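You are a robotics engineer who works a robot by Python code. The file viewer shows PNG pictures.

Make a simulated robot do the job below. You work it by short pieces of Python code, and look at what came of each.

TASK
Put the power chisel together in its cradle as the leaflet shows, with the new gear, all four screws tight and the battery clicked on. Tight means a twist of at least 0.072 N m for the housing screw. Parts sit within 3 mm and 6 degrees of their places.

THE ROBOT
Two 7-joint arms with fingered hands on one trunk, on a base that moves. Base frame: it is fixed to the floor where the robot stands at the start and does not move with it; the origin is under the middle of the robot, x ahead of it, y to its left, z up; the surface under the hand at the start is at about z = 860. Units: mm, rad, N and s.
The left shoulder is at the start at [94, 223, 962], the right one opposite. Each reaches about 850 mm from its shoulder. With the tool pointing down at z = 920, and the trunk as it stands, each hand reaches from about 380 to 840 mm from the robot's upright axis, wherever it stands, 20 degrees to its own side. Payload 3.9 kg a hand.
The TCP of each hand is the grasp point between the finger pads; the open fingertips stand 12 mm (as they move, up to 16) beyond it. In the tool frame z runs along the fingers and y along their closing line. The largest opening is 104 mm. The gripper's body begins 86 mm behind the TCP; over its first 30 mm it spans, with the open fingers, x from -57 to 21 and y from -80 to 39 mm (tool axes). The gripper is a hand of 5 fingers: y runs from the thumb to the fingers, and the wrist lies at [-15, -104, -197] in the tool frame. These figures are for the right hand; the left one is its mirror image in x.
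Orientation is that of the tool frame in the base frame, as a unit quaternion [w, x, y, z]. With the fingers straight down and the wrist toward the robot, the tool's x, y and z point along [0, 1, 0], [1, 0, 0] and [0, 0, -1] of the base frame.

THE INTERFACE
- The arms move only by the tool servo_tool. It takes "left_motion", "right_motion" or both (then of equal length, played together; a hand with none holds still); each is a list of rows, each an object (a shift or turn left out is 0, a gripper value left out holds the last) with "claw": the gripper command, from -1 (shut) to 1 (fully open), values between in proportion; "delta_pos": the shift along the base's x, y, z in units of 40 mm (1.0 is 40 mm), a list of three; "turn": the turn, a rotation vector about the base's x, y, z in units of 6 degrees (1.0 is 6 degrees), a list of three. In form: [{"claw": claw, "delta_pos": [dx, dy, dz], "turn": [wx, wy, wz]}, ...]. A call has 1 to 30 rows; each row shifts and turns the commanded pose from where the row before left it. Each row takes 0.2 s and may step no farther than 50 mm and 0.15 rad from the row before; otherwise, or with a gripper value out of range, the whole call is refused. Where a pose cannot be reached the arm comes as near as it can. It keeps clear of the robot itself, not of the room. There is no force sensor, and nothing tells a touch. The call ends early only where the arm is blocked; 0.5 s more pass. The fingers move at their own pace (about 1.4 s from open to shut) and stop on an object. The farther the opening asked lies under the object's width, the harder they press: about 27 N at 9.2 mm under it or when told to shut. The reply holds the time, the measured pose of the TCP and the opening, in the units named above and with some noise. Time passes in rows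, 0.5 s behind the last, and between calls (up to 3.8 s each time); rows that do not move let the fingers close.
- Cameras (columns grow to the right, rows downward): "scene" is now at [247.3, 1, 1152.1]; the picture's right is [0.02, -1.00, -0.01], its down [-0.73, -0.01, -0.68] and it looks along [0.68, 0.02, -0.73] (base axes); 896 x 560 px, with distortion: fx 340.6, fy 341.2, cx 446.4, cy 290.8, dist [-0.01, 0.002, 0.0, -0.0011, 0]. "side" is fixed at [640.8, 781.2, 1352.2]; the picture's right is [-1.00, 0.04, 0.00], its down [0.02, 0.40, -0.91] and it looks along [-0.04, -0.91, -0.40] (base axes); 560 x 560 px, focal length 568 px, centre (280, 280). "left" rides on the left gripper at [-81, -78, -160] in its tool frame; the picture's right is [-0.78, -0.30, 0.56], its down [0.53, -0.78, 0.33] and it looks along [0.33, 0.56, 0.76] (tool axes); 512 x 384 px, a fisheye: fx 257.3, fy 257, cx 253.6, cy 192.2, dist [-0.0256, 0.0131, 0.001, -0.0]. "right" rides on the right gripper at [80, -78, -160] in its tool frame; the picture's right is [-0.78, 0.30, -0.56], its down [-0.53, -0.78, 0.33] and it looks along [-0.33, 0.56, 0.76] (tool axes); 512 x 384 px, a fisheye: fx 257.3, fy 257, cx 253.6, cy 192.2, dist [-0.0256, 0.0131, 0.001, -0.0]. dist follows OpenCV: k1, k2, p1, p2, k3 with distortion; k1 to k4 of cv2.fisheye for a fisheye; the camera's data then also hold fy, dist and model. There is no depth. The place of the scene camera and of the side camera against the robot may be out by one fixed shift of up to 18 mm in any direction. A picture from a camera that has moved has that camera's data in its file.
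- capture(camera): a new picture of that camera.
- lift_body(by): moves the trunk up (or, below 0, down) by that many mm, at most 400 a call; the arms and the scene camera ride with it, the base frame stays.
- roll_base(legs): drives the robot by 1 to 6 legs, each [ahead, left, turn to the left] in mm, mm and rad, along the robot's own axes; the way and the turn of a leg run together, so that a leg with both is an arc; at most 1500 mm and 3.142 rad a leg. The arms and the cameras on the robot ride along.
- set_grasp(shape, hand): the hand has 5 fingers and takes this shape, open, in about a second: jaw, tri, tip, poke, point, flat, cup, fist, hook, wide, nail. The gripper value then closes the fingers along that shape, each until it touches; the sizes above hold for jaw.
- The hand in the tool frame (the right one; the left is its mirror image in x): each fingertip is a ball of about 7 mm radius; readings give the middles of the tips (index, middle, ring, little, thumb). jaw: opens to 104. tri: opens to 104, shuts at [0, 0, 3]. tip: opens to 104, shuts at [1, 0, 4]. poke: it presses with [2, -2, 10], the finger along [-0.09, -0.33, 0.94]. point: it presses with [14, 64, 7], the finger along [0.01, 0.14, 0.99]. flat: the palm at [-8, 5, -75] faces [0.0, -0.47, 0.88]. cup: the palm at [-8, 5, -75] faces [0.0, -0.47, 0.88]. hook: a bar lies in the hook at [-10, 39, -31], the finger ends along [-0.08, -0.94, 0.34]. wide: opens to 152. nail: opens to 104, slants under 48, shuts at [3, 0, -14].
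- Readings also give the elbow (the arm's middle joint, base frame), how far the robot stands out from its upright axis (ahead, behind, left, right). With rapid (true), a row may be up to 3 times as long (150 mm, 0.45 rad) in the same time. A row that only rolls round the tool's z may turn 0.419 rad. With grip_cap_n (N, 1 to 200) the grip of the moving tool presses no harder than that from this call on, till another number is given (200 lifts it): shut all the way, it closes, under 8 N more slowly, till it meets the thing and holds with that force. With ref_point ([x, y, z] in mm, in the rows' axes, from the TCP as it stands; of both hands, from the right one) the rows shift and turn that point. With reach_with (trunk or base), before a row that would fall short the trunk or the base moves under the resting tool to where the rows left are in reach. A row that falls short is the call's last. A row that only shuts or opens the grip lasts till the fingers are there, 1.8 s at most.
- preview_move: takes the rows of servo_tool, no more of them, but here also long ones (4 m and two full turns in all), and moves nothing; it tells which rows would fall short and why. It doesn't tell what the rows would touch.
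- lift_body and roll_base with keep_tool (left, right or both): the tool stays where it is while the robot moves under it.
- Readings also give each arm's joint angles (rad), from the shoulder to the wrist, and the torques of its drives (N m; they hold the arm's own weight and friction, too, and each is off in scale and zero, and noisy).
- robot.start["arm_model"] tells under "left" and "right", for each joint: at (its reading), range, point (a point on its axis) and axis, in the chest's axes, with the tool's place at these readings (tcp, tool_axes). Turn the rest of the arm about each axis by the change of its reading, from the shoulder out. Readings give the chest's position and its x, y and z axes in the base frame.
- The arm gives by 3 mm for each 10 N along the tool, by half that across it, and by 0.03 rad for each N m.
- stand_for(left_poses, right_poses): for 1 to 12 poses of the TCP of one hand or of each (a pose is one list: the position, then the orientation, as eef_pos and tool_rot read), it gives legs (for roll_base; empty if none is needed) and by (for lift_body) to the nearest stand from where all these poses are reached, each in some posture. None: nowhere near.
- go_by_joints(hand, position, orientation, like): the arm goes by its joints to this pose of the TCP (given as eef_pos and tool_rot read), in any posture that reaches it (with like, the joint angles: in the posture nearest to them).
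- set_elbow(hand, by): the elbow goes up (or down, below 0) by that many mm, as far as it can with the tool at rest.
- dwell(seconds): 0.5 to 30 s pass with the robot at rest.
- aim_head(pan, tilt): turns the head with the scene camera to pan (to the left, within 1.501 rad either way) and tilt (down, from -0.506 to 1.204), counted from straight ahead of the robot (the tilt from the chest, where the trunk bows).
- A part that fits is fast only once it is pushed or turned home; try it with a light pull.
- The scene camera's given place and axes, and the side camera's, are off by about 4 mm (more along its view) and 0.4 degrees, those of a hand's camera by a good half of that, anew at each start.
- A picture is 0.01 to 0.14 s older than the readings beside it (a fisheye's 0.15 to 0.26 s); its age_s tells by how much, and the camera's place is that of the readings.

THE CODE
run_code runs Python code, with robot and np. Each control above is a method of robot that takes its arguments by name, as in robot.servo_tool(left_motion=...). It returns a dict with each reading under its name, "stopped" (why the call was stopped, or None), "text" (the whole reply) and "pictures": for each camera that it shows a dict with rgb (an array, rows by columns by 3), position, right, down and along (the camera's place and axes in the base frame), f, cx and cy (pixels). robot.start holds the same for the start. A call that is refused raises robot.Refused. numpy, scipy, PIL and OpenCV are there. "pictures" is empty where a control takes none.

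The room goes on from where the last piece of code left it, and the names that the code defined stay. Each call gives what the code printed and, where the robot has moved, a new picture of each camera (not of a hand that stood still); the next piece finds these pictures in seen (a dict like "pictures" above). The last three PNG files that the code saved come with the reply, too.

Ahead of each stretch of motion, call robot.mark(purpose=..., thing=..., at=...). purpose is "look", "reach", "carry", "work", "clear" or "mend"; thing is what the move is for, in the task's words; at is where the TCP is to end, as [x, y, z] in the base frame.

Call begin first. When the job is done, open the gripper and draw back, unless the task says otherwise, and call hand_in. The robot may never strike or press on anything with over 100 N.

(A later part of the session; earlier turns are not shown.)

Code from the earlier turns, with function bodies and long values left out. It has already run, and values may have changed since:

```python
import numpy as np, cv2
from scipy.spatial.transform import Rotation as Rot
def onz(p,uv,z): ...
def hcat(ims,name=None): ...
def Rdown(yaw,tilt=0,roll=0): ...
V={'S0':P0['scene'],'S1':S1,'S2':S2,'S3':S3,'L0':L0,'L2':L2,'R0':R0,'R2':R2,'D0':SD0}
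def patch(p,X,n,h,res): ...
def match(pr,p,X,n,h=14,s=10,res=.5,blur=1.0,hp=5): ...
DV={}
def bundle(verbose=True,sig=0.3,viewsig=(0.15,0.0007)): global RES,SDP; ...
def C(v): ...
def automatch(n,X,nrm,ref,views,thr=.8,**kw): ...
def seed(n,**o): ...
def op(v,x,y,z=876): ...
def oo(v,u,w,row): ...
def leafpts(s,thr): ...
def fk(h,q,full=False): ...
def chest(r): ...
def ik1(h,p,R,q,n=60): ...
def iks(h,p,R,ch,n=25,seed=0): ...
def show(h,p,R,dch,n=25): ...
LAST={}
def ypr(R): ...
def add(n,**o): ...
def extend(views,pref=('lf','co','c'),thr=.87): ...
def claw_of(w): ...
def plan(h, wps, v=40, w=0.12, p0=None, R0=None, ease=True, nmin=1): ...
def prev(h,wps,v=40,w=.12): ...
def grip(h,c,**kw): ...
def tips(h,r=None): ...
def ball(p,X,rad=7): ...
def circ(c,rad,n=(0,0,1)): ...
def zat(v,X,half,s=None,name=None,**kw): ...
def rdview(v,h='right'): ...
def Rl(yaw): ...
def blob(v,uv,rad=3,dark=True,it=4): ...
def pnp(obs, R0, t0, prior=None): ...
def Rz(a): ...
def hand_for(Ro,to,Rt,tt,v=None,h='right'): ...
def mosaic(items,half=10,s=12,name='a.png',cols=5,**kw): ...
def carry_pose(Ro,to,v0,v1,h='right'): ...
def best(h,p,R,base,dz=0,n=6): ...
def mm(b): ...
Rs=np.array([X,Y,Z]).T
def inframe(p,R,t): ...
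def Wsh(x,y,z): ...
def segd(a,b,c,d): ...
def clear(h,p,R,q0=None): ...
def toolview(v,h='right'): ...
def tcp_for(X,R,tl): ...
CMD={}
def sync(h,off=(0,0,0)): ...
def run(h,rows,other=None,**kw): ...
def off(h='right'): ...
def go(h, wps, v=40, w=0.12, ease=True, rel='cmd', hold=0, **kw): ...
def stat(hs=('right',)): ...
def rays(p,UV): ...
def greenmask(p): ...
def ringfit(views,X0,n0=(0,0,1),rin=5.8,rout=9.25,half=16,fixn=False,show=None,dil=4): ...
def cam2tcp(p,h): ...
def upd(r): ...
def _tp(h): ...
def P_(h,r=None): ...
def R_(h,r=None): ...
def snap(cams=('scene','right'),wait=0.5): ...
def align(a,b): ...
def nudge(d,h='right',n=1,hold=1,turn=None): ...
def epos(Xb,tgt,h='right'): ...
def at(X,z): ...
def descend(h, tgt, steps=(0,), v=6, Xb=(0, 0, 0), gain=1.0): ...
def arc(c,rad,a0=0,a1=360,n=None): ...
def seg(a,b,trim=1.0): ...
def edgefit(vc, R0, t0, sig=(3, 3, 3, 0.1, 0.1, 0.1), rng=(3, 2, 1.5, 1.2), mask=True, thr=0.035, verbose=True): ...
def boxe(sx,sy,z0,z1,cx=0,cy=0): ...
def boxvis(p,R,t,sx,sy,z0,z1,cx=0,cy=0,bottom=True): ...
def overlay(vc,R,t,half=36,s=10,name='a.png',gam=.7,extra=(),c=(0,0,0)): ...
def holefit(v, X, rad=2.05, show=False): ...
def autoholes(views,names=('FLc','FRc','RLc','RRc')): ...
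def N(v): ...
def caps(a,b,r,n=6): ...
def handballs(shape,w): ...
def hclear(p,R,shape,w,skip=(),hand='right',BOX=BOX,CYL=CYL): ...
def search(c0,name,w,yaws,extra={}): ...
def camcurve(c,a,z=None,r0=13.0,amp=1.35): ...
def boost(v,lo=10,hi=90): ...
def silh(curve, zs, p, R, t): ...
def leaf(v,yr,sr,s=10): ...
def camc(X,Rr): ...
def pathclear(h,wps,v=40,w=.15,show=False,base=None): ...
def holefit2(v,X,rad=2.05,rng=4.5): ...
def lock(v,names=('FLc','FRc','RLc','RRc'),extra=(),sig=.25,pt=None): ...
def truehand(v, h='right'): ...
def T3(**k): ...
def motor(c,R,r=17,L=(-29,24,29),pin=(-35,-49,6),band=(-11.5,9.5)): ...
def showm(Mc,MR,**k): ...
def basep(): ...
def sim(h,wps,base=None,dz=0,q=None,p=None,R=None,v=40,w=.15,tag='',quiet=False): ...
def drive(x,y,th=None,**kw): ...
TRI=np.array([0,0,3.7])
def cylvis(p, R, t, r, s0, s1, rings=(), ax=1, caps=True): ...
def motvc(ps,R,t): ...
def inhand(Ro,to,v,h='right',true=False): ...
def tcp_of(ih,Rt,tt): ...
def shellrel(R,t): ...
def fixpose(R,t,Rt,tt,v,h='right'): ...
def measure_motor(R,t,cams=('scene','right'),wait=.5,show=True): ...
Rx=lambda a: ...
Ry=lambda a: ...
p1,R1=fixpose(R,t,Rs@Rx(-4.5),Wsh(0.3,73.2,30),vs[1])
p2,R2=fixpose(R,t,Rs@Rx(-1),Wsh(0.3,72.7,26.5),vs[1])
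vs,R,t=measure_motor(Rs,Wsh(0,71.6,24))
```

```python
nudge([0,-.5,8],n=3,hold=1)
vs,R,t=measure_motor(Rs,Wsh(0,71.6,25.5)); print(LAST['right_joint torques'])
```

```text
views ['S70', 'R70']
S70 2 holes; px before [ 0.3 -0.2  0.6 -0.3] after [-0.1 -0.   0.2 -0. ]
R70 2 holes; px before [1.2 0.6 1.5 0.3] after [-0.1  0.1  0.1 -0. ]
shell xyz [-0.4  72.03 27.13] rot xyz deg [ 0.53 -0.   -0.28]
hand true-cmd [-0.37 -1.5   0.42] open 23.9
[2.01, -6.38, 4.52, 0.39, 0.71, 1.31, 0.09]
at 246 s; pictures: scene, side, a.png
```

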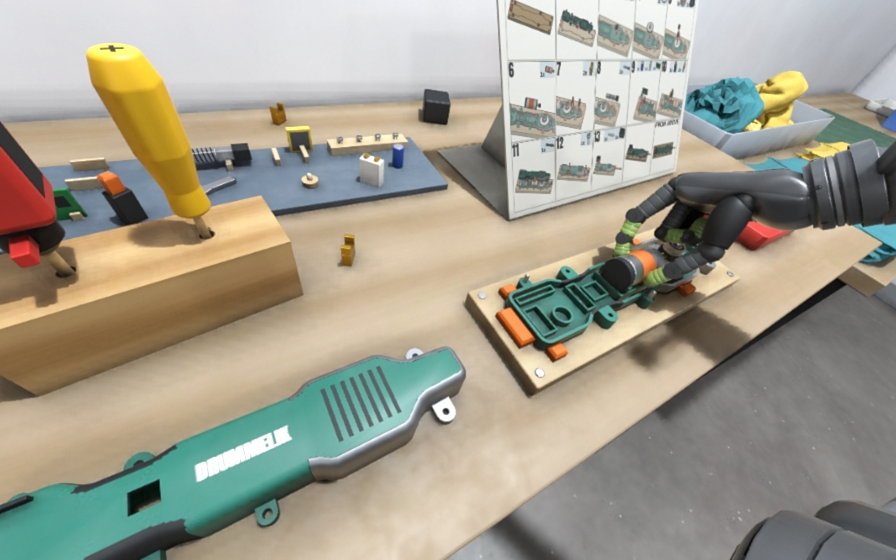

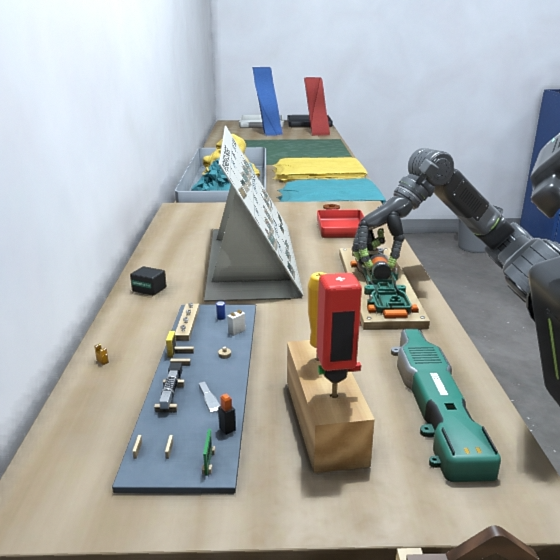

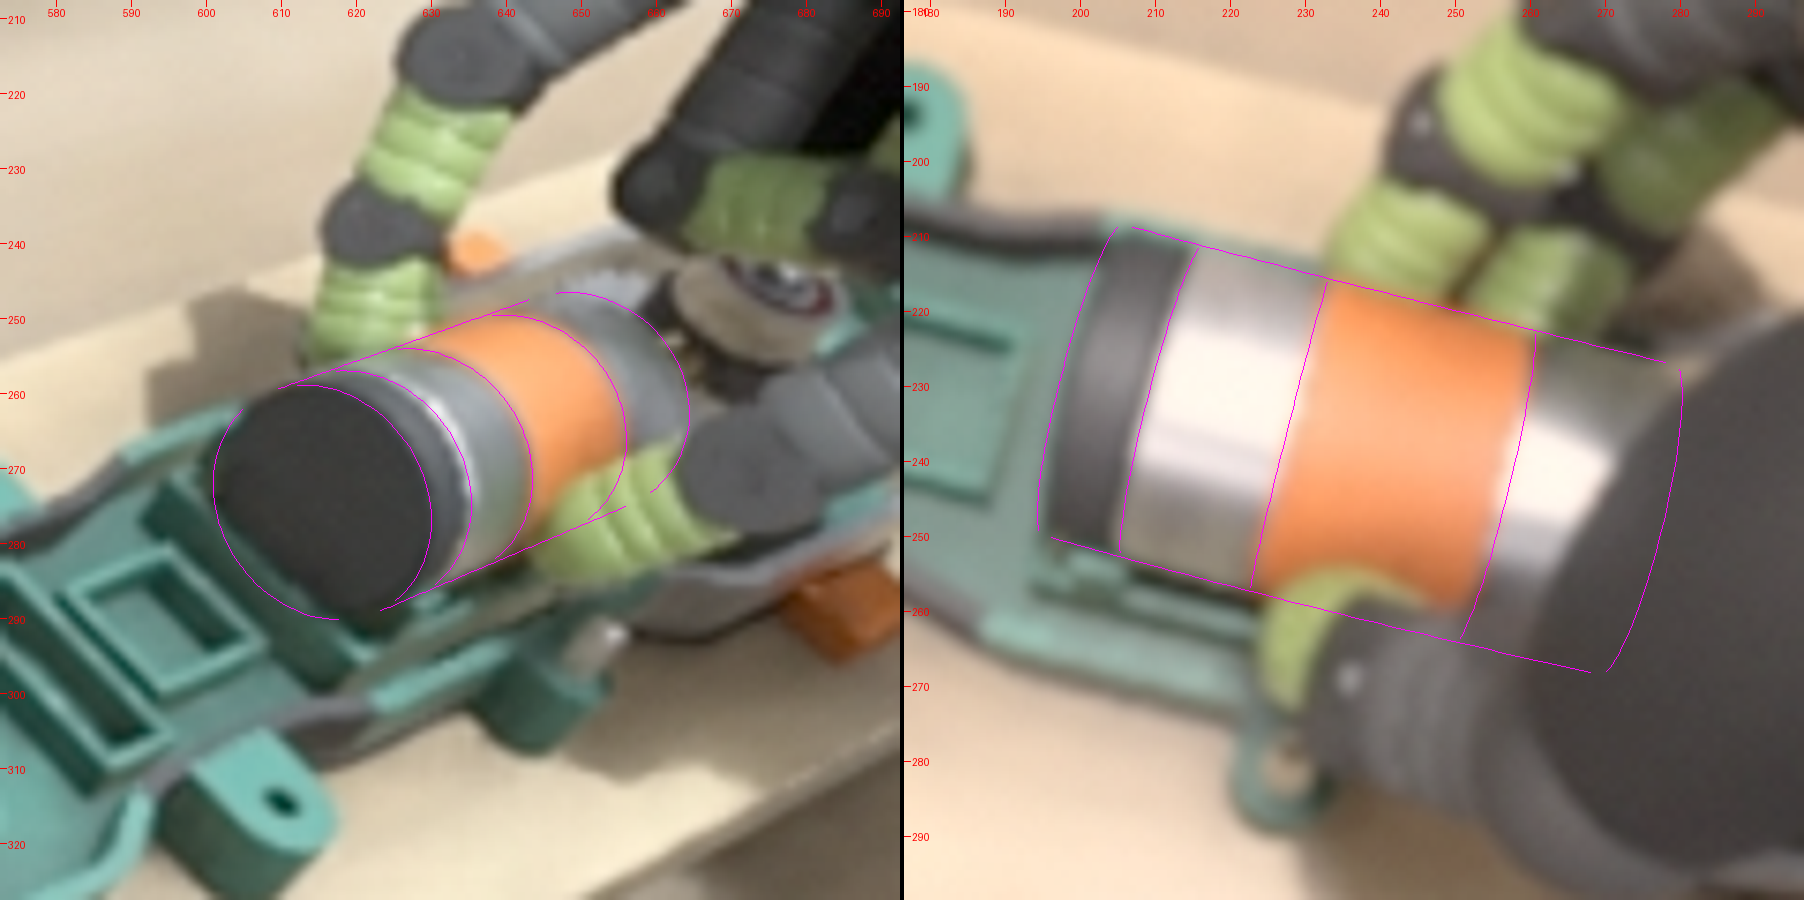

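```python
def WL(a,b): return np.array([Wsh(*a),Wsh(*b)])
L=[]
for Y in (49,55,88.5,94.5): L.append(WL((-17,Y,8),(17,Y,8)))
L2=[WL((-17,55,3),(17,55,3)),WL((-17,88.5,3),(17,88.5,3))]
hcat([zat(v,Wsh(0,72,10),42,7.5,gam=.65,lines=L+L2) for v in ('S57','R57','R59')],'a.png')
hcat([zat(v,Wsh(0,72,10),h,int(315/h),gam=.65,lines=L+L2) for v,h in (('S21',60),('R48',42),('R54',42))],'b.png')
```

```text
at 246 s; pictures: a.png, b.png
```

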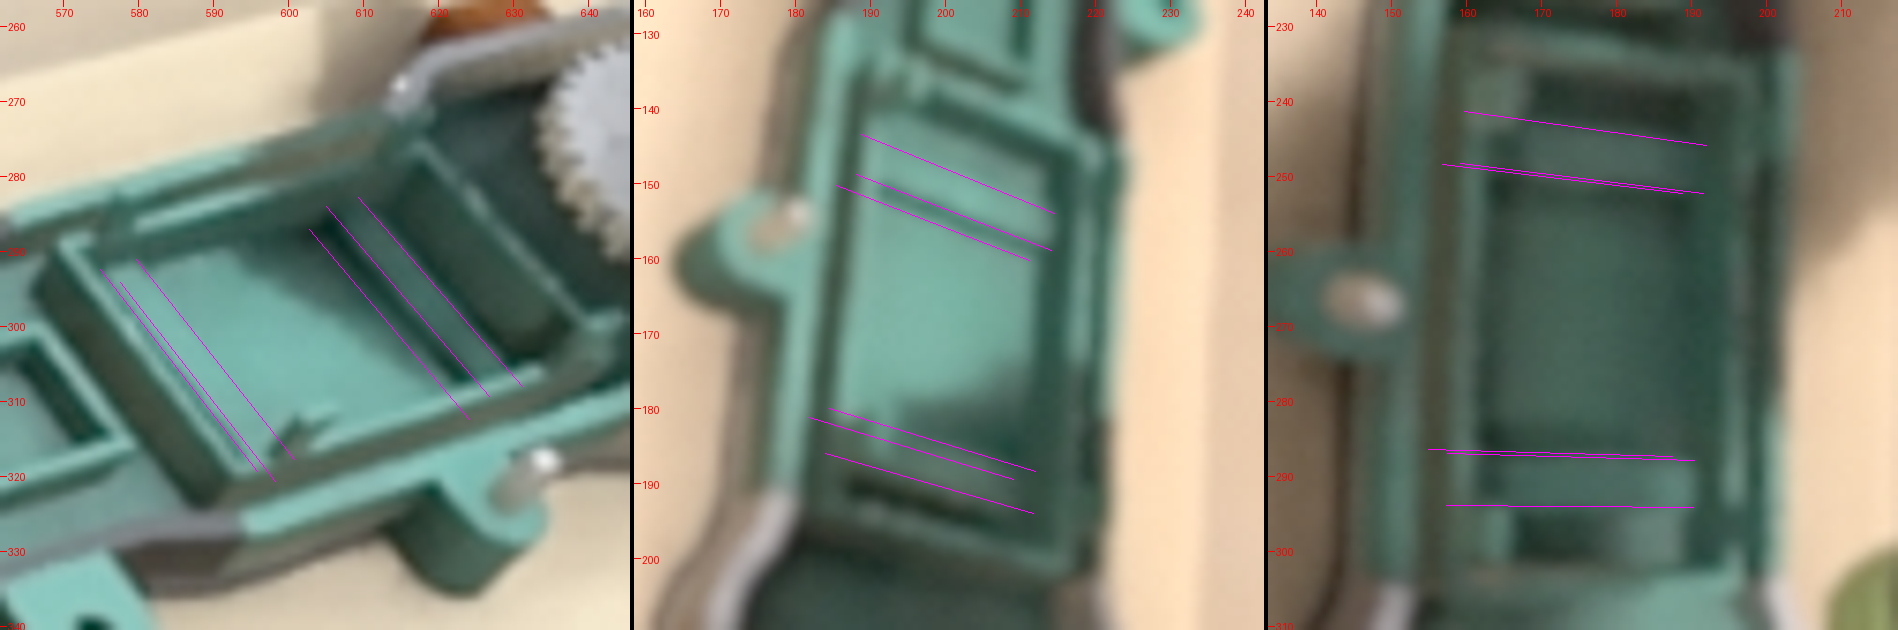

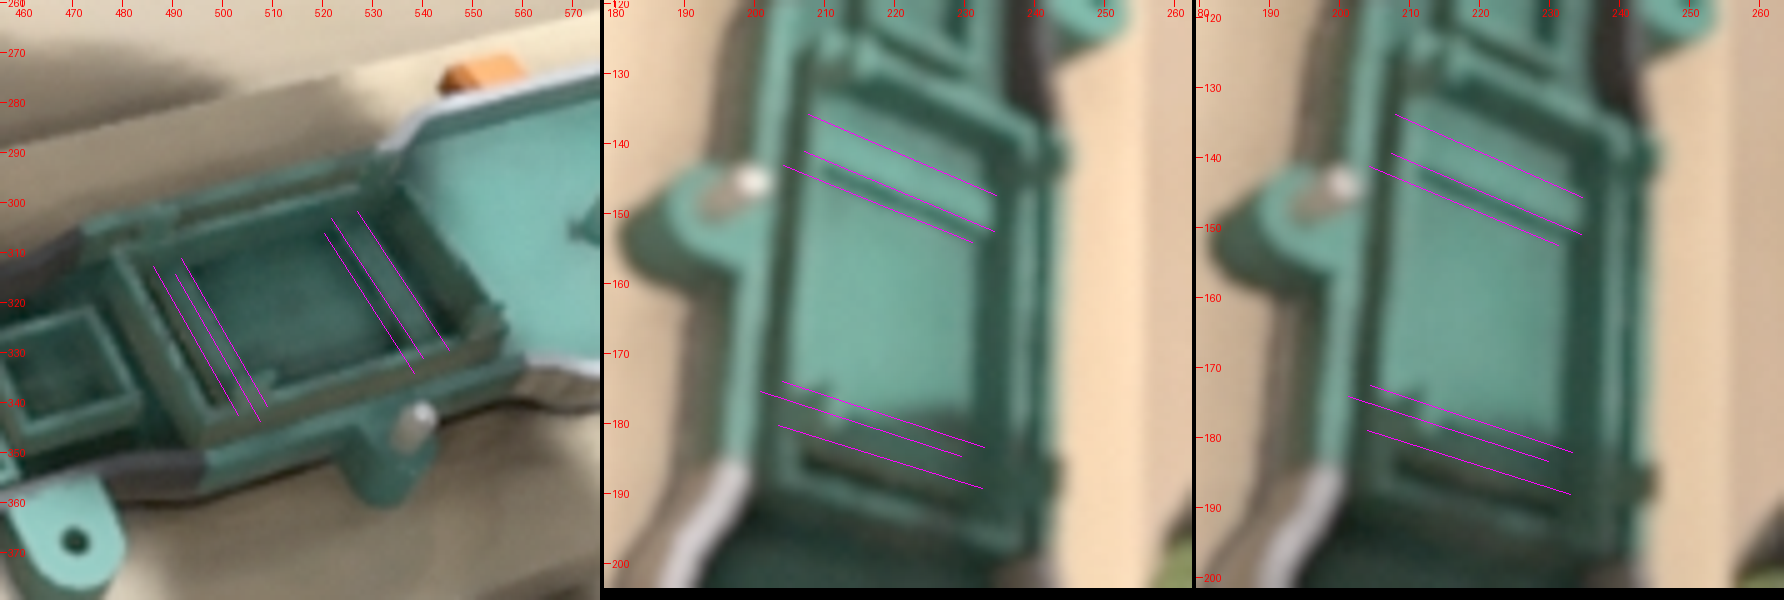

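```python
robot.mark(purpose='clear',thing='motor',at=[float(x) for x in CMD['right'][0]+[0,0,45]])
run('right',[{'delta_pos':[.3/40,0,-2/40]},{'delta_pos':[0,0,0]},{'claw':claw_of(39)}]); print(LAST['right_opening'])
go('right',[(CMD['right'][0]+[.7,0,12],None),(CMD['right'][0]+[5,8,50],None)],v=[6,20])
vs,R,t=measure_motor(Rs,Wsh(0,71.8,25))
```

```text
40.9
rows 6 err [ 1.14 -0.41  0.92] None meas-cmd [ 1.14 -0.41  0.92] [-0.01 -0.05 -0.28]
views ['S71', 'R71']
S71 4 holes; px before [ 0.9  0.4  1.2  0.3  0.5 -0.2  0.7 -0.2] after [-0.   0.2  0.3  0.2 -0.2 -0.2  0.  -0.2]
R71 2 holes; px before [0.7 2.1 0.5 1.6] after [ 0.1  0.2 -0.  -0.1]
shell xyz [-0.6  71.98 24.65] rot xyz deg [-0.8  -0.    0.23]
hand true-cmd [-0.34 -1.33  0.73] open 39.9
at 250 s; pictures: scene, right, side, a.png
```

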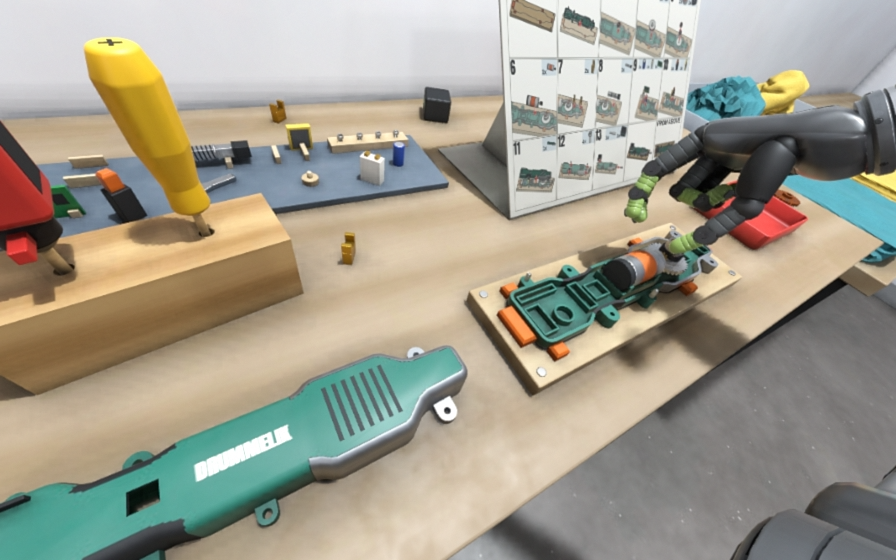

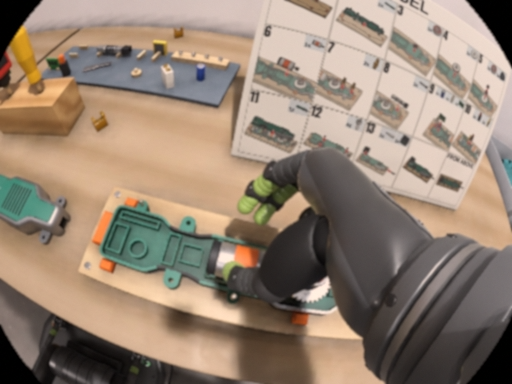

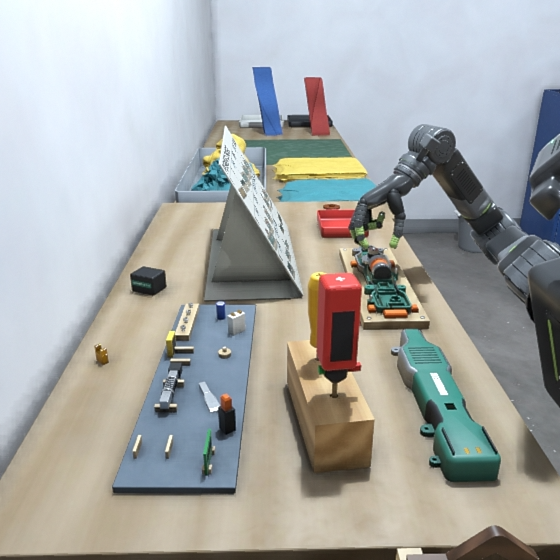

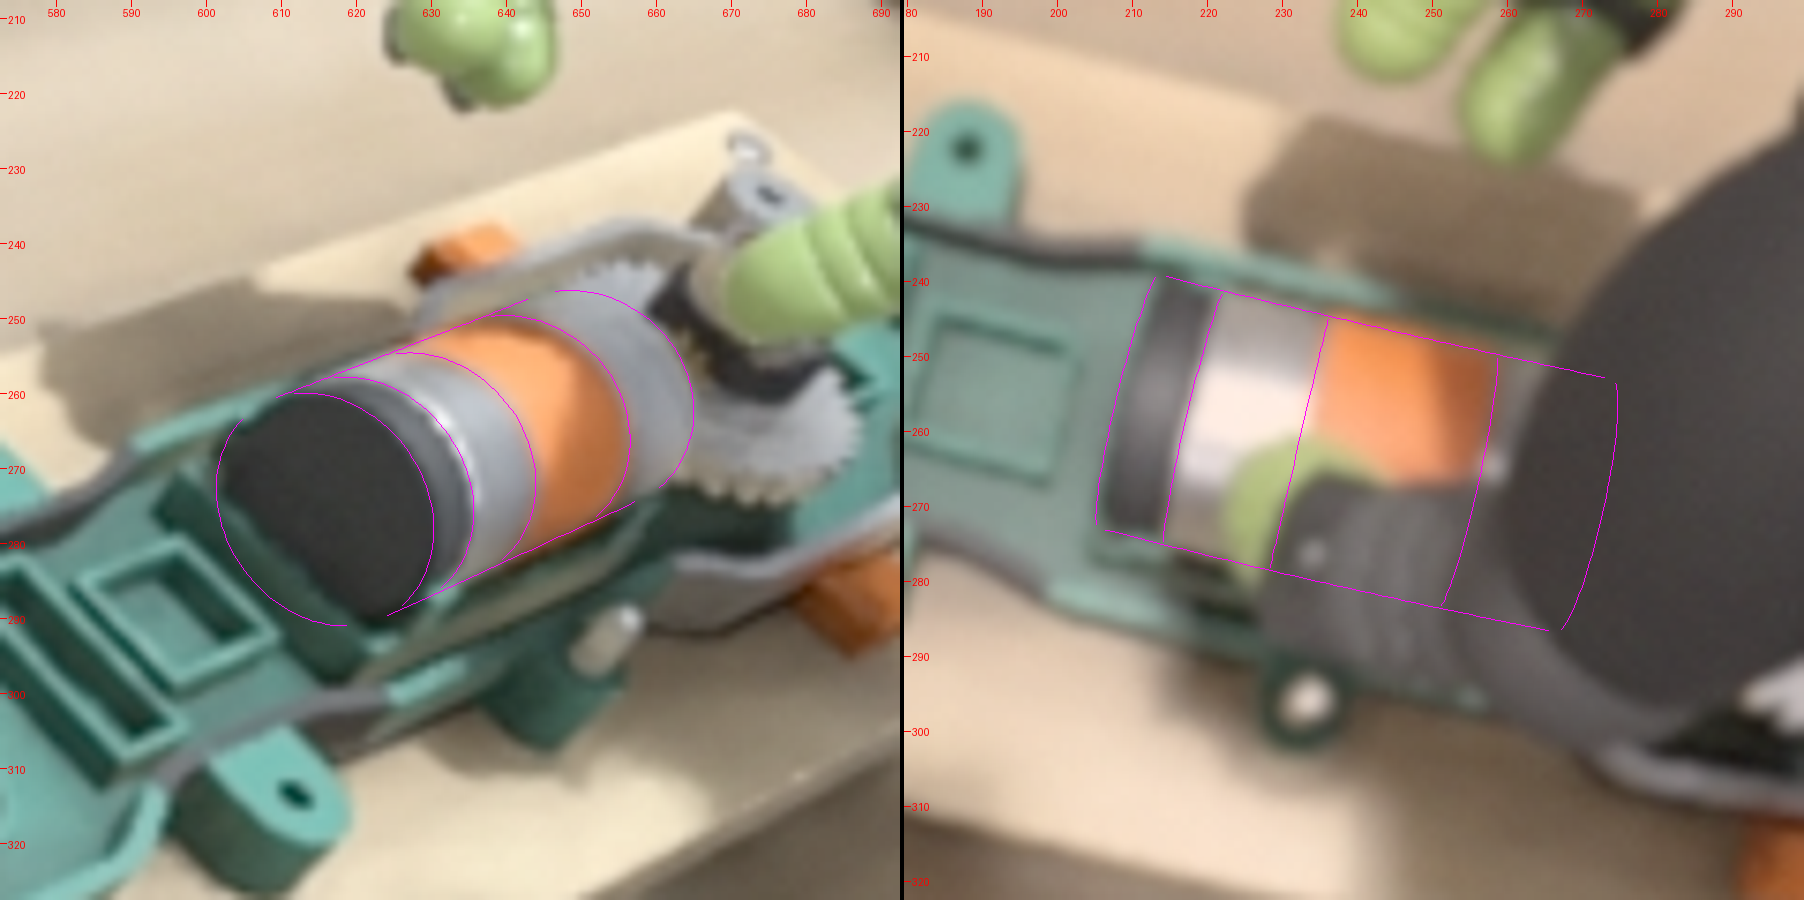

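```python
G1=np.array([575,15,872.]); G2=np.array([893,5,872.])
hcat([zat(v,G1,24,8) for v in ('S0','S57','S71','R52','R53')],'a.png')
hcat([zat(v,G2,24,8) for v in ('S0','S57','S71','D58','R47')],'b.png')
hcat([leaf('S2',(-375,-455),(45,-45),10),leaf('R71',(-295,-375),(45,-45),10)],'c.png')
```

```text
at 250 s; pictures: a.png, b.png, c.png
```

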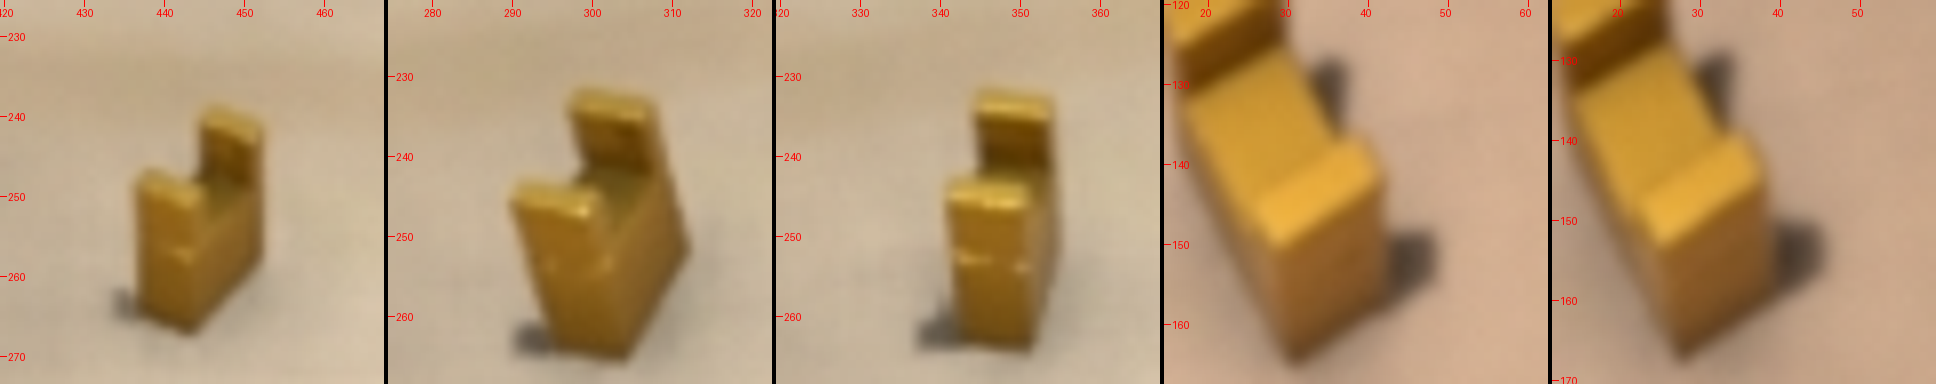

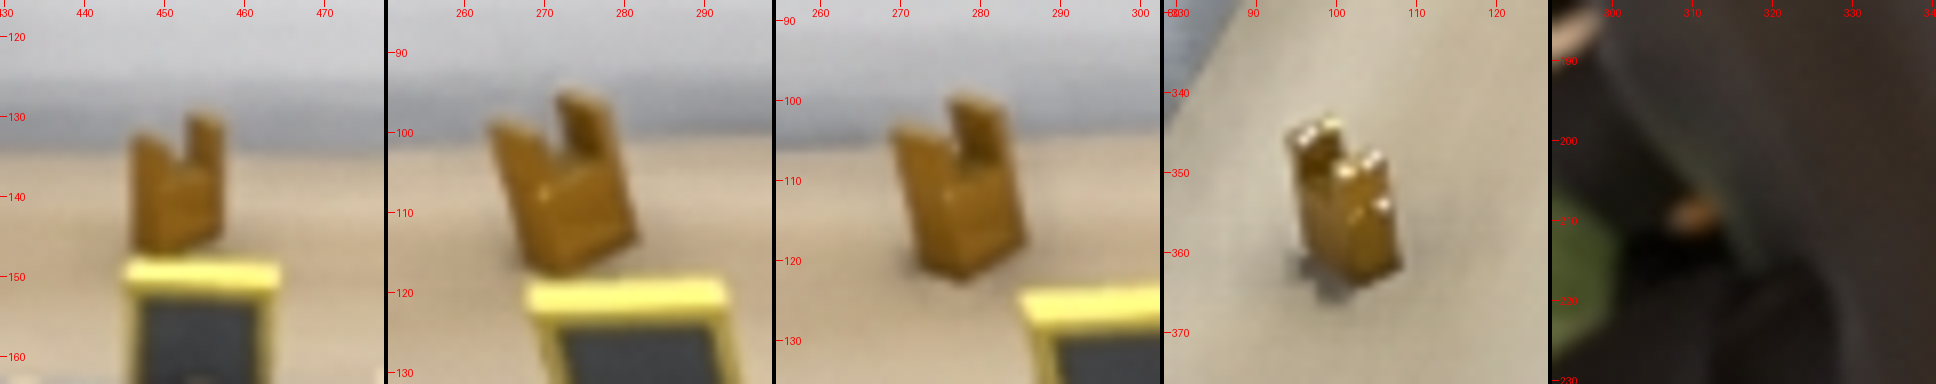

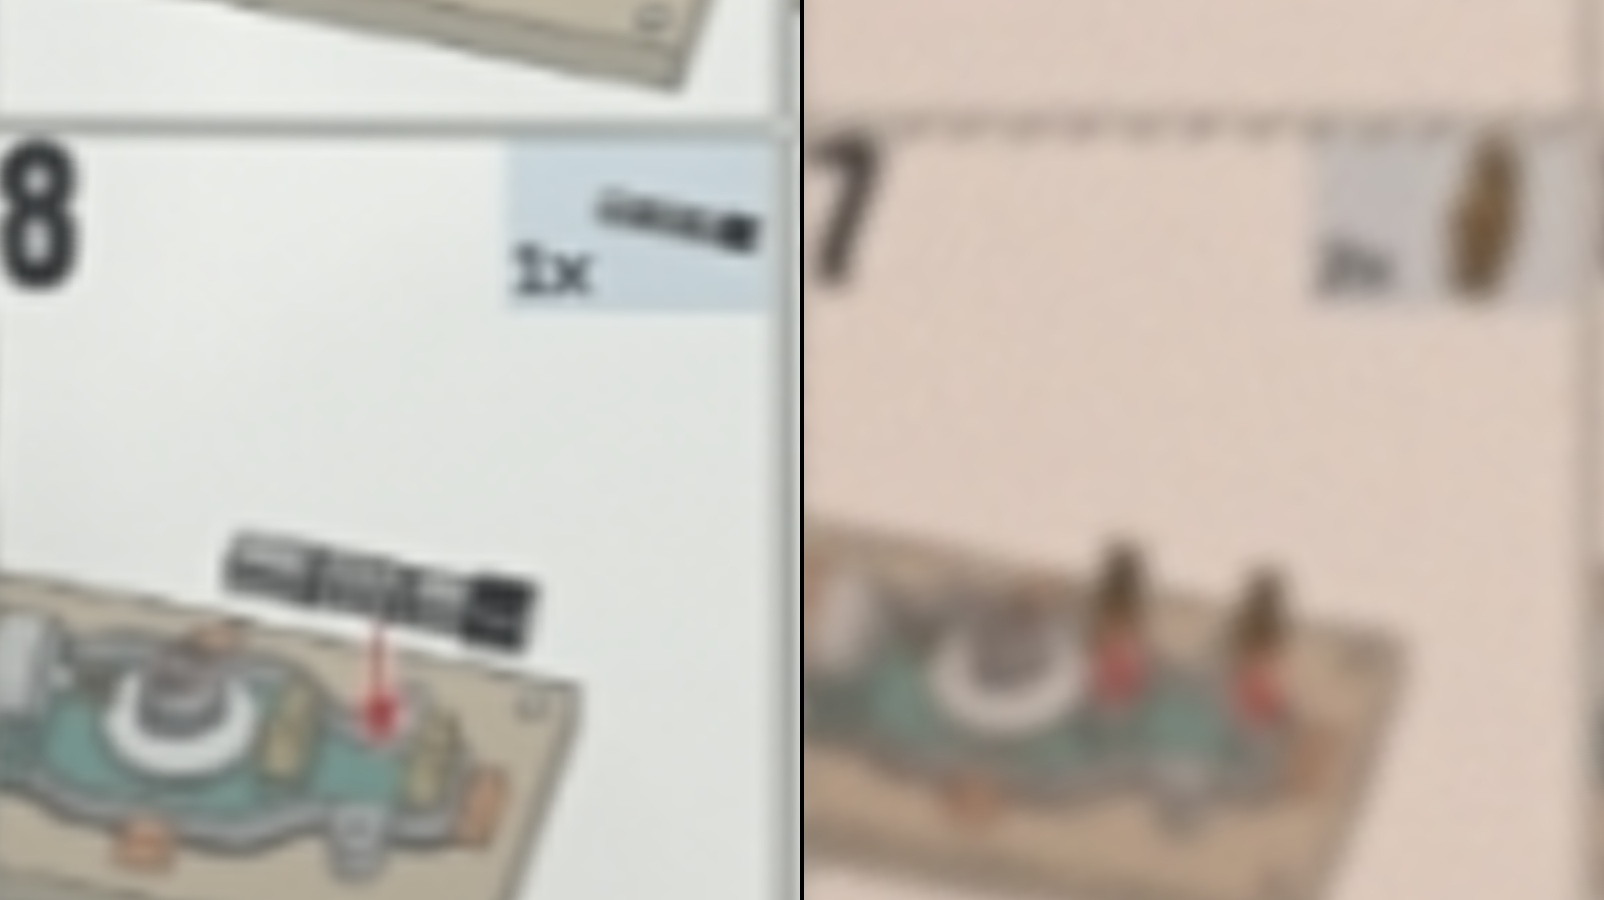

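```python
c=[onz(C('S57'),uv,860) for uv in ((295.3,264.6),(304.3,265.6),(312.2,252))]; print(c,np.linalg.norm(c[1]-c[0]),np.linalg.norm(c[2]-c[1]))
c2=[onz(C('S71'),uv,860) for uv in ((272.3,121),(277.5,123),(285.8,117.8))]; print(c2)
def visible(p,R,t,curves,boxes,eps=.3):
    # drop curve points that the part's own boxes hide
    cam=R.T@(p['position']-t); out=[]
    for cv in curves:
        d=cam-cv; d/=np.linalg.norm(d,axis=1)[:,None]; ok=np.ones(len(cv),bool)
        for lo,hi in boxes:
            lo=np.array(lo)+eps; hi=np.array(hi)-eps
            with np.errstate(divide='ignore',invalid='ignore'): a=(lo-cv)/d; b=(hi-cv)/d
            t0=np.minimum(a,b).max(1); t1=np.maximum(a,b).min(1); ok&=~((t1>t0)&(t1>0))
        idx=np.where(ok)[0]
        if len(idx): out+=[cv[i] for i in np.split(idx,np.where(np.diff(idx)>1)[0]+1) if len(i)>2]
    return out
def prism(prof,y0,y1):
    E=[]; n=len(prof)
    for i in range(n):
        a,b=prof[i],prof[(i+1)%n]
        E+=[seg((a[0],y,a[1]),(b[0],y,b[1]),.6) for y in (y0,y1)]+[seg((a[0],y0,a[1]),(a[0],y1,a[1]),.6)]
    return E
GD=dict(w=11,th=5,hb=17.5,h=28.5,s=7)
def guide(p,R,t,zmin=-1):
    w,th,hb,h,s=[GD[k] for k in ('w','th','hb','h','s')]
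    E=prism([(-w,0),(w,0),(w,h),(s,h),(s,hb),(-s,hb),(-s,h),(-w,h)],-th,th); E=[e[e[:,2]>zmin] for e in E]; E=[e for e in E if len(e)>2]
    return visible(p,R,t,E,[((-w,-th,0),(w,th,hb)),((-w,-th,0),(-s,th,h)),((s,-th,0),(w,th,h))])
def fitpart(model,ps,R,t,sig,n=2,rng=(3,2,1.5),**k):
    for it in range(n):
        vc=[(p,model(p,R,t,**k)) for p in ps]; R,t=edgefit(vc,R,t,sig=sig,verbose=(it==n-1),rng=rng if it==0 else (1.5,1.2))
    return R,t,vc
yawof=lambda R:np.degrees(np.arctan2(R[1,0],R[0,0]))
d=c[2]-c[1]; R=Rz(np.degrees(np.arctan2(d[1],d[0]))); t=(c[0]+c[2])/2
R,t,vc=fitpart(guide,[C(v) for v in ('S0','S57','S71','R52','R53')],R,t,(3,3,1,.001,.001,.1)); print(t,yawof(R)); G1R,G1t=R,t
overlay(vc,R,t,half=24,s=8,c=(0,0,14))
d=c2[2]-c2[1]; R=Rz(np.degrees(np.arctan2(d[1],d[0]))); t=(c2[0]+c2[2])/2
R,t,vc=fitpart(guide,[C(v) for v in ('S0','S57','S71','D58')],R,t,(3,3,1,.001,.001,.2),n=3); print(t,yawof(R)); G2R,G2t=R,t
overlay(vc,R,t,half=18,s=12,c=(0,0,14),name='b.png')
```

```text
[array([559.89,  23.42, 860.  ]), array([555.98,  15.21, 860.  ]), array([573.59,   4.42, 860.  ])] 9.096551668333534 20.653177135425583
[array([892.57,  17.61, 860.  ]), array([884.69,  11.81, 860.  ]), array([899.92,  -4.29, 860.  ])]
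edgefit n 913 med 0.78 d [-0.21  0.   -0.15] [ 0.02  0.41 -0.02] sd [0.11 0.04 0.08] [0.07 0.24 0.19]
[566.82  14.13 857.69] -30.404401974012234
edgefit n 676 med 0.91 d [0.09 0.01 0.04] [ 0.02 -0.01 -0.16] sd [0.13 0.1  0.12] [0.07 0.06 0.56]
[895.25   7.35 859.21] -46.72831425104768
at 250 s; pictures: a.png, b.png
```

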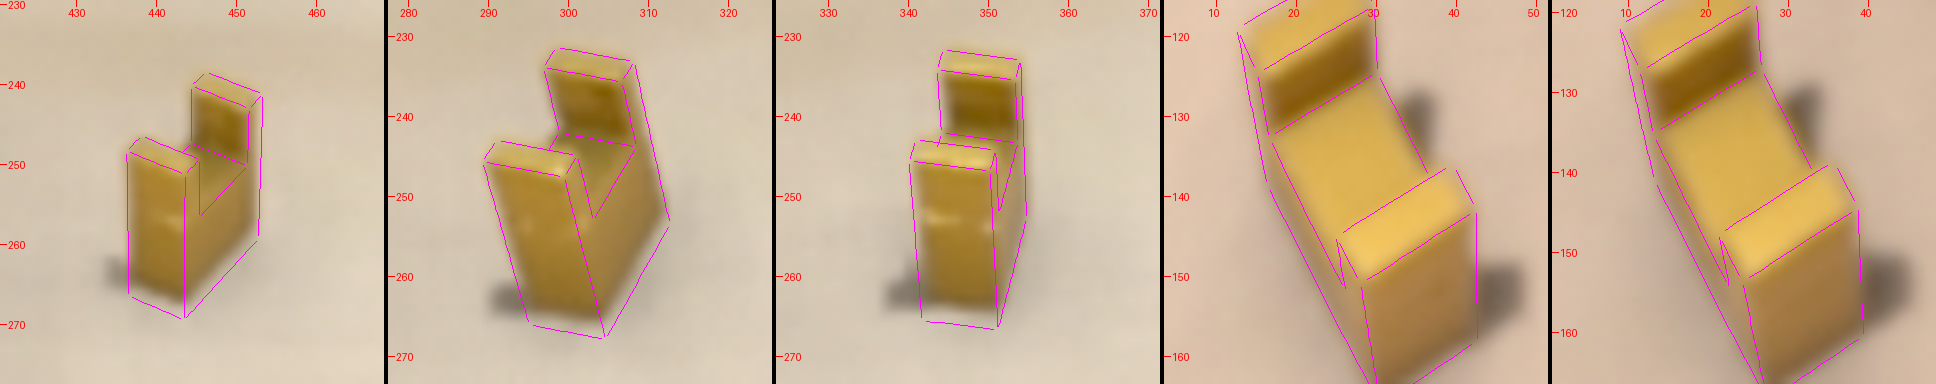

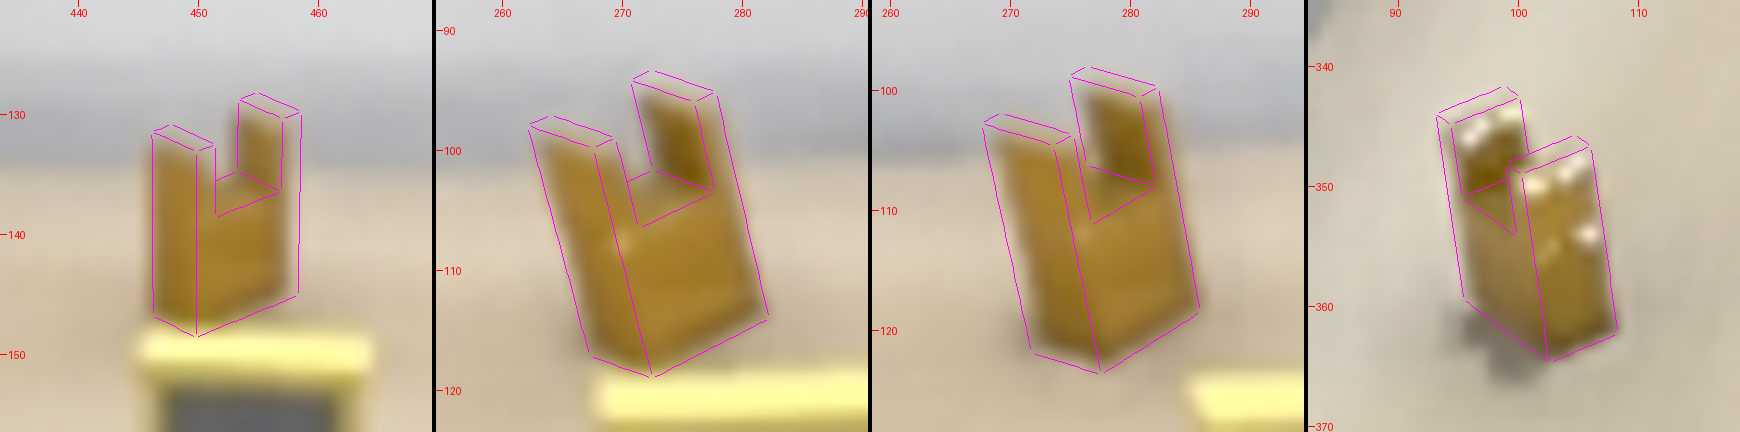

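```python
GD=dict(w=10.8,th=4.85,hb=15.3,h=26.2,s=6.9)
G1R,G1t,vc=fitpart(guide,[C(v) for v in ('S0','S57','S71','R52','R53')],Rz(-30.4),G1t+[0,0,2.2],(3,3,1,.001,.001,.1)); print(G1t,yawof(G1R)); overlay(vc,G1R,G1t,half=24,s=8,c=(0,0,14))
G2R,G2t,vc=fitpart(guide,[C(v) for v in ('S0','S57','S71','D58')],Rz(-46.7),G2t+[0,0,.8],(3,3,1,.001,.001,.2)); print(G2t,yawof(G2R))
Rg=Rdown(yawof(G1R),0,14); pg=tcp_for(G1t+[0,0,20.5],Rg,TRI)
q=sim('right',[((500,-90,965),Rg),(pg+[0,-8,50],Rg),(pg,Rg)])
Rg1=Rdown(-1,0,14); p1=tcp_for(Wsh(0,-34.1,23.5),Rg1,TRI)
q=sim('right',[(pg+[0,-8,50],Rg),((480,-180,965),Rg1),(p1+[10,10,50],Rg1),(p1,Rg1)],q=q)
Rg2=Rdown(yawof(G2R),0,14); pg2=tcp_for(G2t+[0,0,20.5],Rg2,TRI)
q=sim('right',[(p1+[0,0,50],Rg1),((480,-160,965),Rg1),((640,-40,965),Rdown(-20,0,14)),(pg2+[-20,0,60],Rg2),(pg2,Rg2)],q=q)
p2=tcp_for(Wsh(0,-78.1,23.5),Rg1,TRI)
q=sim('right',[(pg2+[-20,0,60],Rg2),((640,-40,965),Rdown(-20,0,14)),((480,-160,965),Rg1),(p2+[10,10,50],Rg1),(p2,Rg1)],q=q)
```

```text
edgefit n 935 med 0.68 d [0.   0.02 0.05] [0.   0.   0.01] sd [0.05 0.03 0.08] [0.06 0.06 0.18]
[567.18  13.67 859.95] -30.425035692017044
edgefit n 676 med 0.67 d [ 0.04 -0.05  0.14] [ 0.   -0.01 -0.16] sd [0.12 0.09 0.09] [0.06 0.06 0.54]
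[895.25   7.17 859.87] -46.91466532698419
 rows 9 ikerr 0.000 margin (0.18, 4, 2) {'ydrv': (26, 'cam', 8), 'block': (33, 'tips', 8)} q [ 2.32  0.76 -1.64  2.22  1.29 -1.63  2.04] elbow [ 388. -286. 1065.]
 rows 13 ikerr 0.000 margin (0.26, 4, 3) {'ydrv': (46, 'cam', 0), 'block': (42, 'tips', 0)} q [ 2.49  1.98 -1.46  1.93  1.8  -1.63  0.13] elbow [  68. -382.  896.]
 rows 20 ikerr 0.015 margin (0.09, 4, 18) {} q [ 2.07 -0.11 -1.68  0.16  1.24 -1.24  1.21] elbow [ 480.  -20. 1017.]
 rows 20 ikerr 0.000 margin (0.17, 4, 0) {} q [ 2.47  1.96 -1.46  1.77  1.79 -1.65 -0.01] elbow [  73. -385.  901.]
at 250 s; pictures: a.png
```

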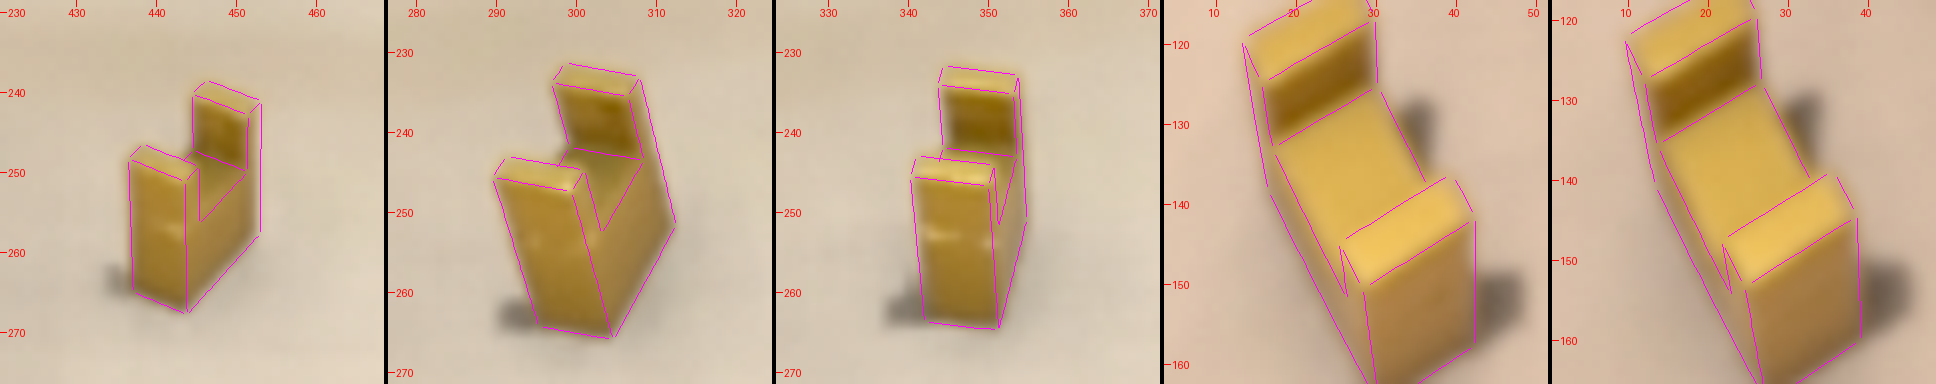

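```python
robot.mark(purpose='reach',thing='first brass guide',at=[float(x) for x in pg])
go('right',[((500,-90,960),Rg,claw_of(36)),(pg+[-3,-10,45],Rg),(pg+[0,0,22],Rg)],v=[40,35,15],w=.12); stat()
vs=snap(wait=.8)
def lockpart(v,model,R,t,sig=(2,2,2,.001,.001,.001),**k):
    # the part's known place fixes the hand picture: returns the hand's true place
    DV.pop(v,None); R2,t2,vc=fitpart(model,[C(v)],R,t,sig,**k); d=t2-t; p=C(v); u=(t-p['position']); u/=np.linalg.norm(u); d=d-u*(d@u)
    return V[v]['right_P']-d,vc,t2
P,vc,t2=lockpart(vs[1],guide,G1R,G1t); print('true-cmd',P-CMD['right'][0],off()[0],np.array(LAST['right_eef_pos'])-CMD['right'][0])
tp=tips('right')[[0,1,4]]
hcat([zat(C(v),G1t+[0,0,25],45,10,lines=[c@G1R.T+G1t for c in guide(C(v),G1R,G1t)]+[ball(C(v),x,7.5) for x in tp]) for v in vs],'a.png')
```

```text
rows 11 err [-0.85  0.68 -1.32] [-0.27  0.03  0.02] meas-cmd [-0.85  0.68 -1.32] [-0.27  0.03  0.02]
right t 253.7 [565.88  13.58 904.72] ypr [-30.4   -0.11  13.75] open 36.8 q [ 2.33  0.75 -1.57  2.19  1.34 -1.68  2.  ] m-c [-0.85  0.68 -1.32]
views ['S72', 'R72']
edgefit n 159 med 0.75 d [ 0.35 -0.13 -0.89] [-0.01 -0.01 -0.  ] sd [0.72 0.33 1.81] [0.06 0.06 0.06]
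true-cmd [-1.27  0.02 -0.74] [-1.55  0.09 -0.83] [-0.53  1.4   0.56]
at 255 s; pictures: scene, right, side, a.png
```

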